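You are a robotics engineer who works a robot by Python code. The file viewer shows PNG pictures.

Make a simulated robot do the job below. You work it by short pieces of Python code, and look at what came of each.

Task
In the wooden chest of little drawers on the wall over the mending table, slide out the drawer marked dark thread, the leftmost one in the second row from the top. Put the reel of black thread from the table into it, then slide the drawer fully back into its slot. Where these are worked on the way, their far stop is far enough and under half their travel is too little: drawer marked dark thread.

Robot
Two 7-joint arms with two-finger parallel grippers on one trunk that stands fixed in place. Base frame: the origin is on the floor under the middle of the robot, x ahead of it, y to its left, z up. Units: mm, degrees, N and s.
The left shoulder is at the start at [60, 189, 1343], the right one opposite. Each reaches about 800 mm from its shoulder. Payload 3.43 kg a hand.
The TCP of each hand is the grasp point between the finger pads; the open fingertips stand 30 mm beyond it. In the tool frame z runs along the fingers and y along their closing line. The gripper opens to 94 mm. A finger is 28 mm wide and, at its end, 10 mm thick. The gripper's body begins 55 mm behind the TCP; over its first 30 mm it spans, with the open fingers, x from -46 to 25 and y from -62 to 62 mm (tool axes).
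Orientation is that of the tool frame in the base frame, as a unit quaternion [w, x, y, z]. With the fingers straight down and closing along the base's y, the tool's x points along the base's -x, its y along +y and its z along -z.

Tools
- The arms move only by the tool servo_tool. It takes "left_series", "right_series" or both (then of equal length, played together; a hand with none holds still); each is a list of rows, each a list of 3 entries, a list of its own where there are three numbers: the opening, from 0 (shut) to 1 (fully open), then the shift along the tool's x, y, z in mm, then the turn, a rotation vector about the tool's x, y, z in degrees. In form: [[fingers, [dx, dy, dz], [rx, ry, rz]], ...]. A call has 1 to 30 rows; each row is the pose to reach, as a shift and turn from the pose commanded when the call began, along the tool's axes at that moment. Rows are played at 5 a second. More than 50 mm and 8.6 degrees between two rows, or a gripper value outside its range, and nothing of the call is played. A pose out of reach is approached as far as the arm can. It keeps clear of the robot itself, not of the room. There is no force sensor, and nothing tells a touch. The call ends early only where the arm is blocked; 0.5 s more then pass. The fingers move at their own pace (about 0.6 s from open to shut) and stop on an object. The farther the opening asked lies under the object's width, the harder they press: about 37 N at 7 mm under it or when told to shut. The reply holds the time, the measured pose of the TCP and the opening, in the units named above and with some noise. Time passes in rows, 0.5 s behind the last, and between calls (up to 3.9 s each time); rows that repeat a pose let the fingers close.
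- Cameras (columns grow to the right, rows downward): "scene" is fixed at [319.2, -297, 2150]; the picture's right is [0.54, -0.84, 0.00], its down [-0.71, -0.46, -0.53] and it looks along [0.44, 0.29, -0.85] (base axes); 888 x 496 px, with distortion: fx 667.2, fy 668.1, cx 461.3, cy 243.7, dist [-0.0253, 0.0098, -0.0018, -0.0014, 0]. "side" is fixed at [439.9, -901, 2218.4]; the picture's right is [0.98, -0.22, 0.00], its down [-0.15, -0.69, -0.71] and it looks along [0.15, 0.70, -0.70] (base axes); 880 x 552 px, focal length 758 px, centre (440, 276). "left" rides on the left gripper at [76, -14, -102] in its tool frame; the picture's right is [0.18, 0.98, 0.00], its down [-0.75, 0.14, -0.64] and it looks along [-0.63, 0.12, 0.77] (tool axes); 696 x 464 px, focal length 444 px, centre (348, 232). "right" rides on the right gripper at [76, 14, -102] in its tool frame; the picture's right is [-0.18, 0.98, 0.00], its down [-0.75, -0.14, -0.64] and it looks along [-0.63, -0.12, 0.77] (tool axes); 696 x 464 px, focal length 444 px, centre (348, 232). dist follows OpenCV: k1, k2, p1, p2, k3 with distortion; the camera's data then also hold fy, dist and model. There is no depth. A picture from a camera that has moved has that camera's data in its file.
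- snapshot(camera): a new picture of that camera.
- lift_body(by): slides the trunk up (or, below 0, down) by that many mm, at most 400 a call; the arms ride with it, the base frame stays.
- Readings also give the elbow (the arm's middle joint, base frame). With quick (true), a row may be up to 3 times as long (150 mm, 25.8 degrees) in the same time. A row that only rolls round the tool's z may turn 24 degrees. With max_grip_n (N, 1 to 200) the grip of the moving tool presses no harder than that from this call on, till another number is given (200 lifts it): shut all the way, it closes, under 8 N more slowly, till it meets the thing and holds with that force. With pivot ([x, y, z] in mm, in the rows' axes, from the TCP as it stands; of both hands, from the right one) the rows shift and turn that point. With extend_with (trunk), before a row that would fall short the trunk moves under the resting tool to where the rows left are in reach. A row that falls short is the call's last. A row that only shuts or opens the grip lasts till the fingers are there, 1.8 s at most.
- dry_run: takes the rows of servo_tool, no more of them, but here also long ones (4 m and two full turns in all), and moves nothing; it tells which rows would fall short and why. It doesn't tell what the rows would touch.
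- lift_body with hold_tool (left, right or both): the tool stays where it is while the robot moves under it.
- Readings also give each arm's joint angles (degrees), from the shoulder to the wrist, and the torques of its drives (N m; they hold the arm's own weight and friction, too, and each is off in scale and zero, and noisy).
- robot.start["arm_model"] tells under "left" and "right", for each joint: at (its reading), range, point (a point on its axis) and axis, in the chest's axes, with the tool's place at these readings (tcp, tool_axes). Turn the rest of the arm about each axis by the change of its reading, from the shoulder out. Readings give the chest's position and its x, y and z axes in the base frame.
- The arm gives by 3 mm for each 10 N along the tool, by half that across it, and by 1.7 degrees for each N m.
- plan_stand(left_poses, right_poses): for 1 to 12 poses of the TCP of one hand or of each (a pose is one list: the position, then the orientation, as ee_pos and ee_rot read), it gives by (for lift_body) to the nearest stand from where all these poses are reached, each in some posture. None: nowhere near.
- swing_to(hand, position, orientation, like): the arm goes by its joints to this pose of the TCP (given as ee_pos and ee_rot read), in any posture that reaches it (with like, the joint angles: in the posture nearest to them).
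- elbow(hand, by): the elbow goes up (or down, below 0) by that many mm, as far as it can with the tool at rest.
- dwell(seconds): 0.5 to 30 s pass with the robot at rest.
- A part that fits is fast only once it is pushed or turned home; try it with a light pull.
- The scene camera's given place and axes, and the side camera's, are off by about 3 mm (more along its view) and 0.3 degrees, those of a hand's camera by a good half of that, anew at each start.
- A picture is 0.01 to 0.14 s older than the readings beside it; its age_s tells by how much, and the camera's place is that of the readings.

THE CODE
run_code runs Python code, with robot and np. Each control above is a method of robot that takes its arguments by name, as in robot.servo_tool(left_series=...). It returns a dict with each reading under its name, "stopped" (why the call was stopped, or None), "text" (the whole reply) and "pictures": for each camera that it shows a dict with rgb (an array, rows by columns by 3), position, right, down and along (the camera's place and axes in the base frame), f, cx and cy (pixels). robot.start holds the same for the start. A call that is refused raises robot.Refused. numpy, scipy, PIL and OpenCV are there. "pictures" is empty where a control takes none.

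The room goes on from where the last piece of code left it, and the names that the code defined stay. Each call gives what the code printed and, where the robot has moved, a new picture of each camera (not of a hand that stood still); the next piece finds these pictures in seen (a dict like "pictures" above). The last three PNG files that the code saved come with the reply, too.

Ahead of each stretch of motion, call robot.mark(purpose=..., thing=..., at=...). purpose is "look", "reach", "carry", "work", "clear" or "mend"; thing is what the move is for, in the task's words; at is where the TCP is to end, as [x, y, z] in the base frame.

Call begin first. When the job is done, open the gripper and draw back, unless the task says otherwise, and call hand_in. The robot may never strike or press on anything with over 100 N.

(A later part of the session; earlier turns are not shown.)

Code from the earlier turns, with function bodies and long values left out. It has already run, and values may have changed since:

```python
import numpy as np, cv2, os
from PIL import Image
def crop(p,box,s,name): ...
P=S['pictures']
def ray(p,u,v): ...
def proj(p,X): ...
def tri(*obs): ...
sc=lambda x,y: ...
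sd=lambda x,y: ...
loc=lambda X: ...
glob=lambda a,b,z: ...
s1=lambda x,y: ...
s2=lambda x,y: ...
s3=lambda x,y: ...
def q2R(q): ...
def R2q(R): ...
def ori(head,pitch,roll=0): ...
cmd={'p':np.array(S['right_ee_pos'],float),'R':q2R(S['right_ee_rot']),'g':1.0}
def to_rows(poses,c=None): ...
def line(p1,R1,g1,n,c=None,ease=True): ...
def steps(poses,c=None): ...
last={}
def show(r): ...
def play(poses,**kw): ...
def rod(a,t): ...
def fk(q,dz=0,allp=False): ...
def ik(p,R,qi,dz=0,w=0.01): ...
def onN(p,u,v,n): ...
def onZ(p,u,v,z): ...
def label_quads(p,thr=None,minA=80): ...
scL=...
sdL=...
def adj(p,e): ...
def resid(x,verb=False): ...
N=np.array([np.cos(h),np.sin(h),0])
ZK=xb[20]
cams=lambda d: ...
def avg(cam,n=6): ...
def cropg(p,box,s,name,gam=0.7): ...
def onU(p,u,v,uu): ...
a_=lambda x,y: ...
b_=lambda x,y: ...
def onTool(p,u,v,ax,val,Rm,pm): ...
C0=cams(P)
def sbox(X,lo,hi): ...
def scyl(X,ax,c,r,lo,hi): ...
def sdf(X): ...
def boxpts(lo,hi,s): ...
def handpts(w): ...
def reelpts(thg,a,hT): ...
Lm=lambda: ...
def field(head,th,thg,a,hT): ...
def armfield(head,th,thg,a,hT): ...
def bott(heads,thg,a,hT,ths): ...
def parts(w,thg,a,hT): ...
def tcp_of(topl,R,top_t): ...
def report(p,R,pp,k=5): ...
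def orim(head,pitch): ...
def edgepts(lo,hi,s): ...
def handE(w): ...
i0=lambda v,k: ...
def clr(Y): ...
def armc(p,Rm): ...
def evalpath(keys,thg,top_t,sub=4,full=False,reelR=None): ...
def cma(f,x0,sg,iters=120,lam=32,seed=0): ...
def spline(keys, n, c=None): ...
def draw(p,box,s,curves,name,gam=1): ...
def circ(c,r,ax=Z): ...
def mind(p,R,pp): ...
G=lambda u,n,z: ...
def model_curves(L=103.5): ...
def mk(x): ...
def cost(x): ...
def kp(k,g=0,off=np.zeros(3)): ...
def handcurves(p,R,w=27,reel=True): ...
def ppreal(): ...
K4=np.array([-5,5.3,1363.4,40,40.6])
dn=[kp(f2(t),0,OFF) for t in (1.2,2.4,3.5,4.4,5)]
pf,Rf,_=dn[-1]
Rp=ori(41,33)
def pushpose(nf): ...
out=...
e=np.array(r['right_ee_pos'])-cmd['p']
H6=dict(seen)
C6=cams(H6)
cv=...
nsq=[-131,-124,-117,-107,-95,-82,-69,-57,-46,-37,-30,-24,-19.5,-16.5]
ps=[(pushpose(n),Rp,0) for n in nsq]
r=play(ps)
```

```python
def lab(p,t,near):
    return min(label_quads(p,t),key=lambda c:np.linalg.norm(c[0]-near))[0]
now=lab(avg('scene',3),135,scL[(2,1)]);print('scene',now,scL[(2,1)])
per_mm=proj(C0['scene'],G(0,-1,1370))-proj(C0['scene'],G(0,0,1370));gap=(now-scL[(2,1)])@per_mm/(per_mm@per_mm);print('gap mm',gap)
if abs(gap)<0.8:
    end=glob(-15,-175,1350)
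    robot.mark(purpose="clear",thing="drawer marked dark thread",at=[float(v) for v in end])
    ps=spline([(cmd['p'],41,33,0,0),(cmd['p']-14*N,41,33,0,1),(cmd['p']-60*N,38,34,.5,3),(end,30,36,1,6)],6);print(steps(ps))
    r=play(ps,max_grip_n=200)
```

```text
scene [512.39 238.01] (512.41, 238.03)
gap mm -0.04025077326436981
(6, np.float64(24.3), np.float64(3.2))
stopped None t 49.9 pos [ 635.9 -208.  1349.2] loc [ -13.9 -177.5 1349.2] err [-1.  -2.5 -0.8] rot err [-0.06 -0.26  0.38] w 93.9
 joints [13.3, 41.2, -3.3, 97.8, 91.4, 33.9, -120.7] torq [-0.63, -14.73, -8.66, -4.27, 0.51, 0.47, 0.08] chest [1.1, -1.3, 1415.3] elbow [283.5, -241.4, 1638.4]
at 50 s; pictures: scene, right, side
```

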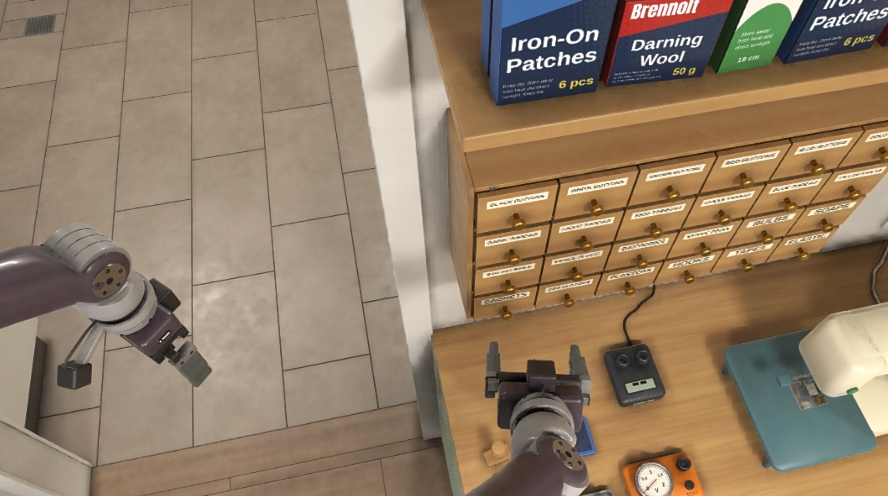

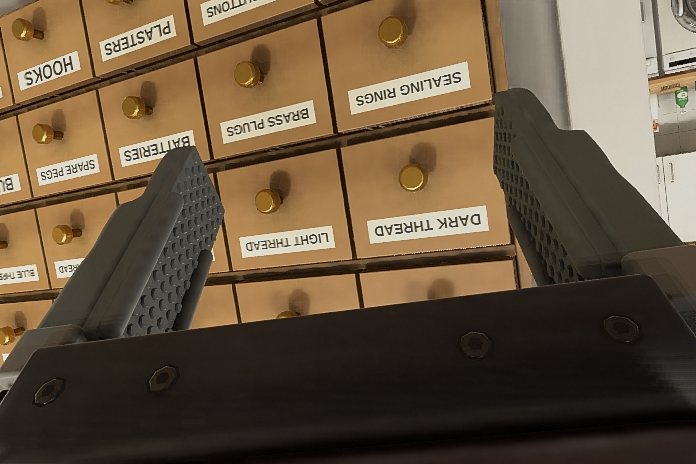

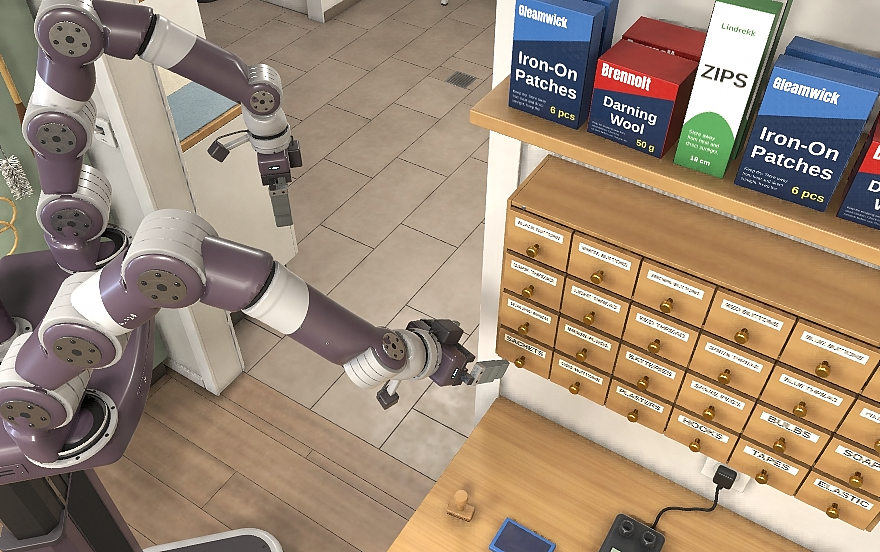

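```python
F={'scene':avg('scene',3),'side':avg('side',3)}
print(lab(F['scene'],135,scL[(2,1)])-scL[(2,1)],lab(F['side'],150,sdL[(2,1)])-sdL[(2,1)])
ds=[np.clip(3*np.abs(F[k]['rgb'].astype(int)-P[k]['rgb'].astype(int)),0,255).astype(np.uint8)[:,:880] for k in F]
Image.fromarray(np.vstack(ds)).save('a.png')
```

```text
[-0.21  0.03] [-0.1  -0.05]
at 50 s; pictures: a.png
```

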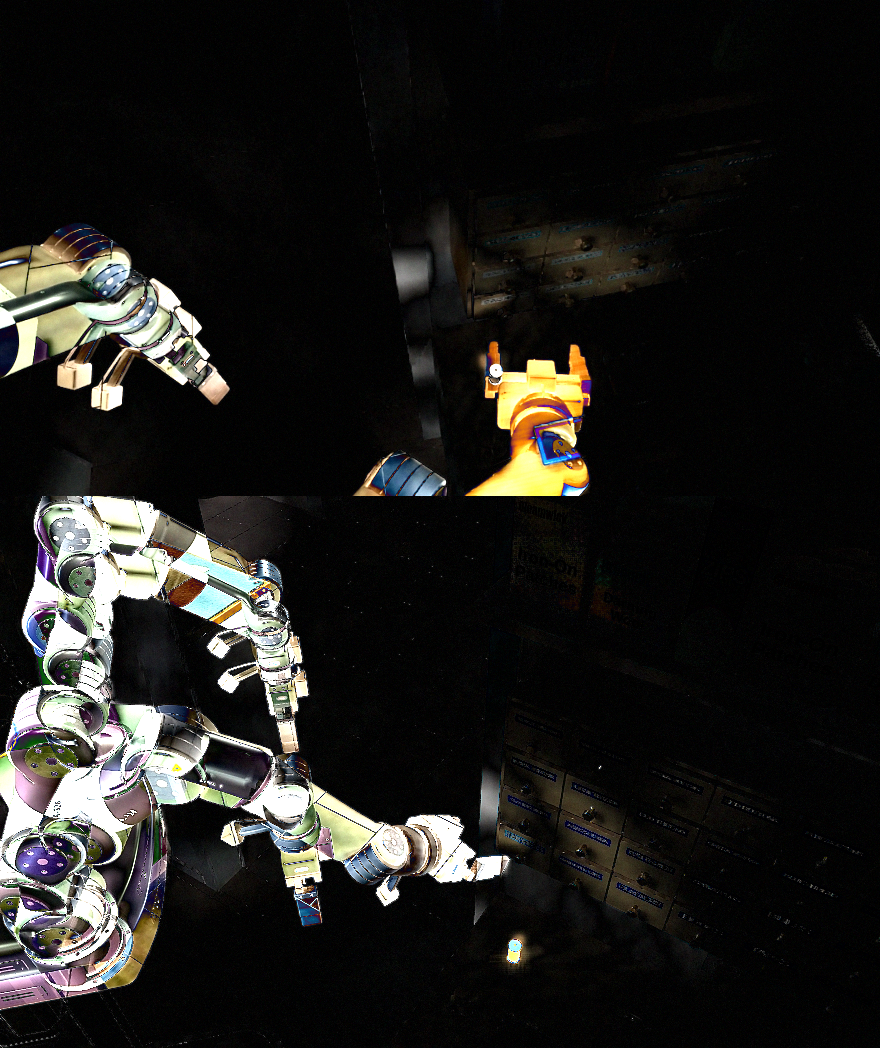

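Request:
hand_in()

```text
Handed in.
```

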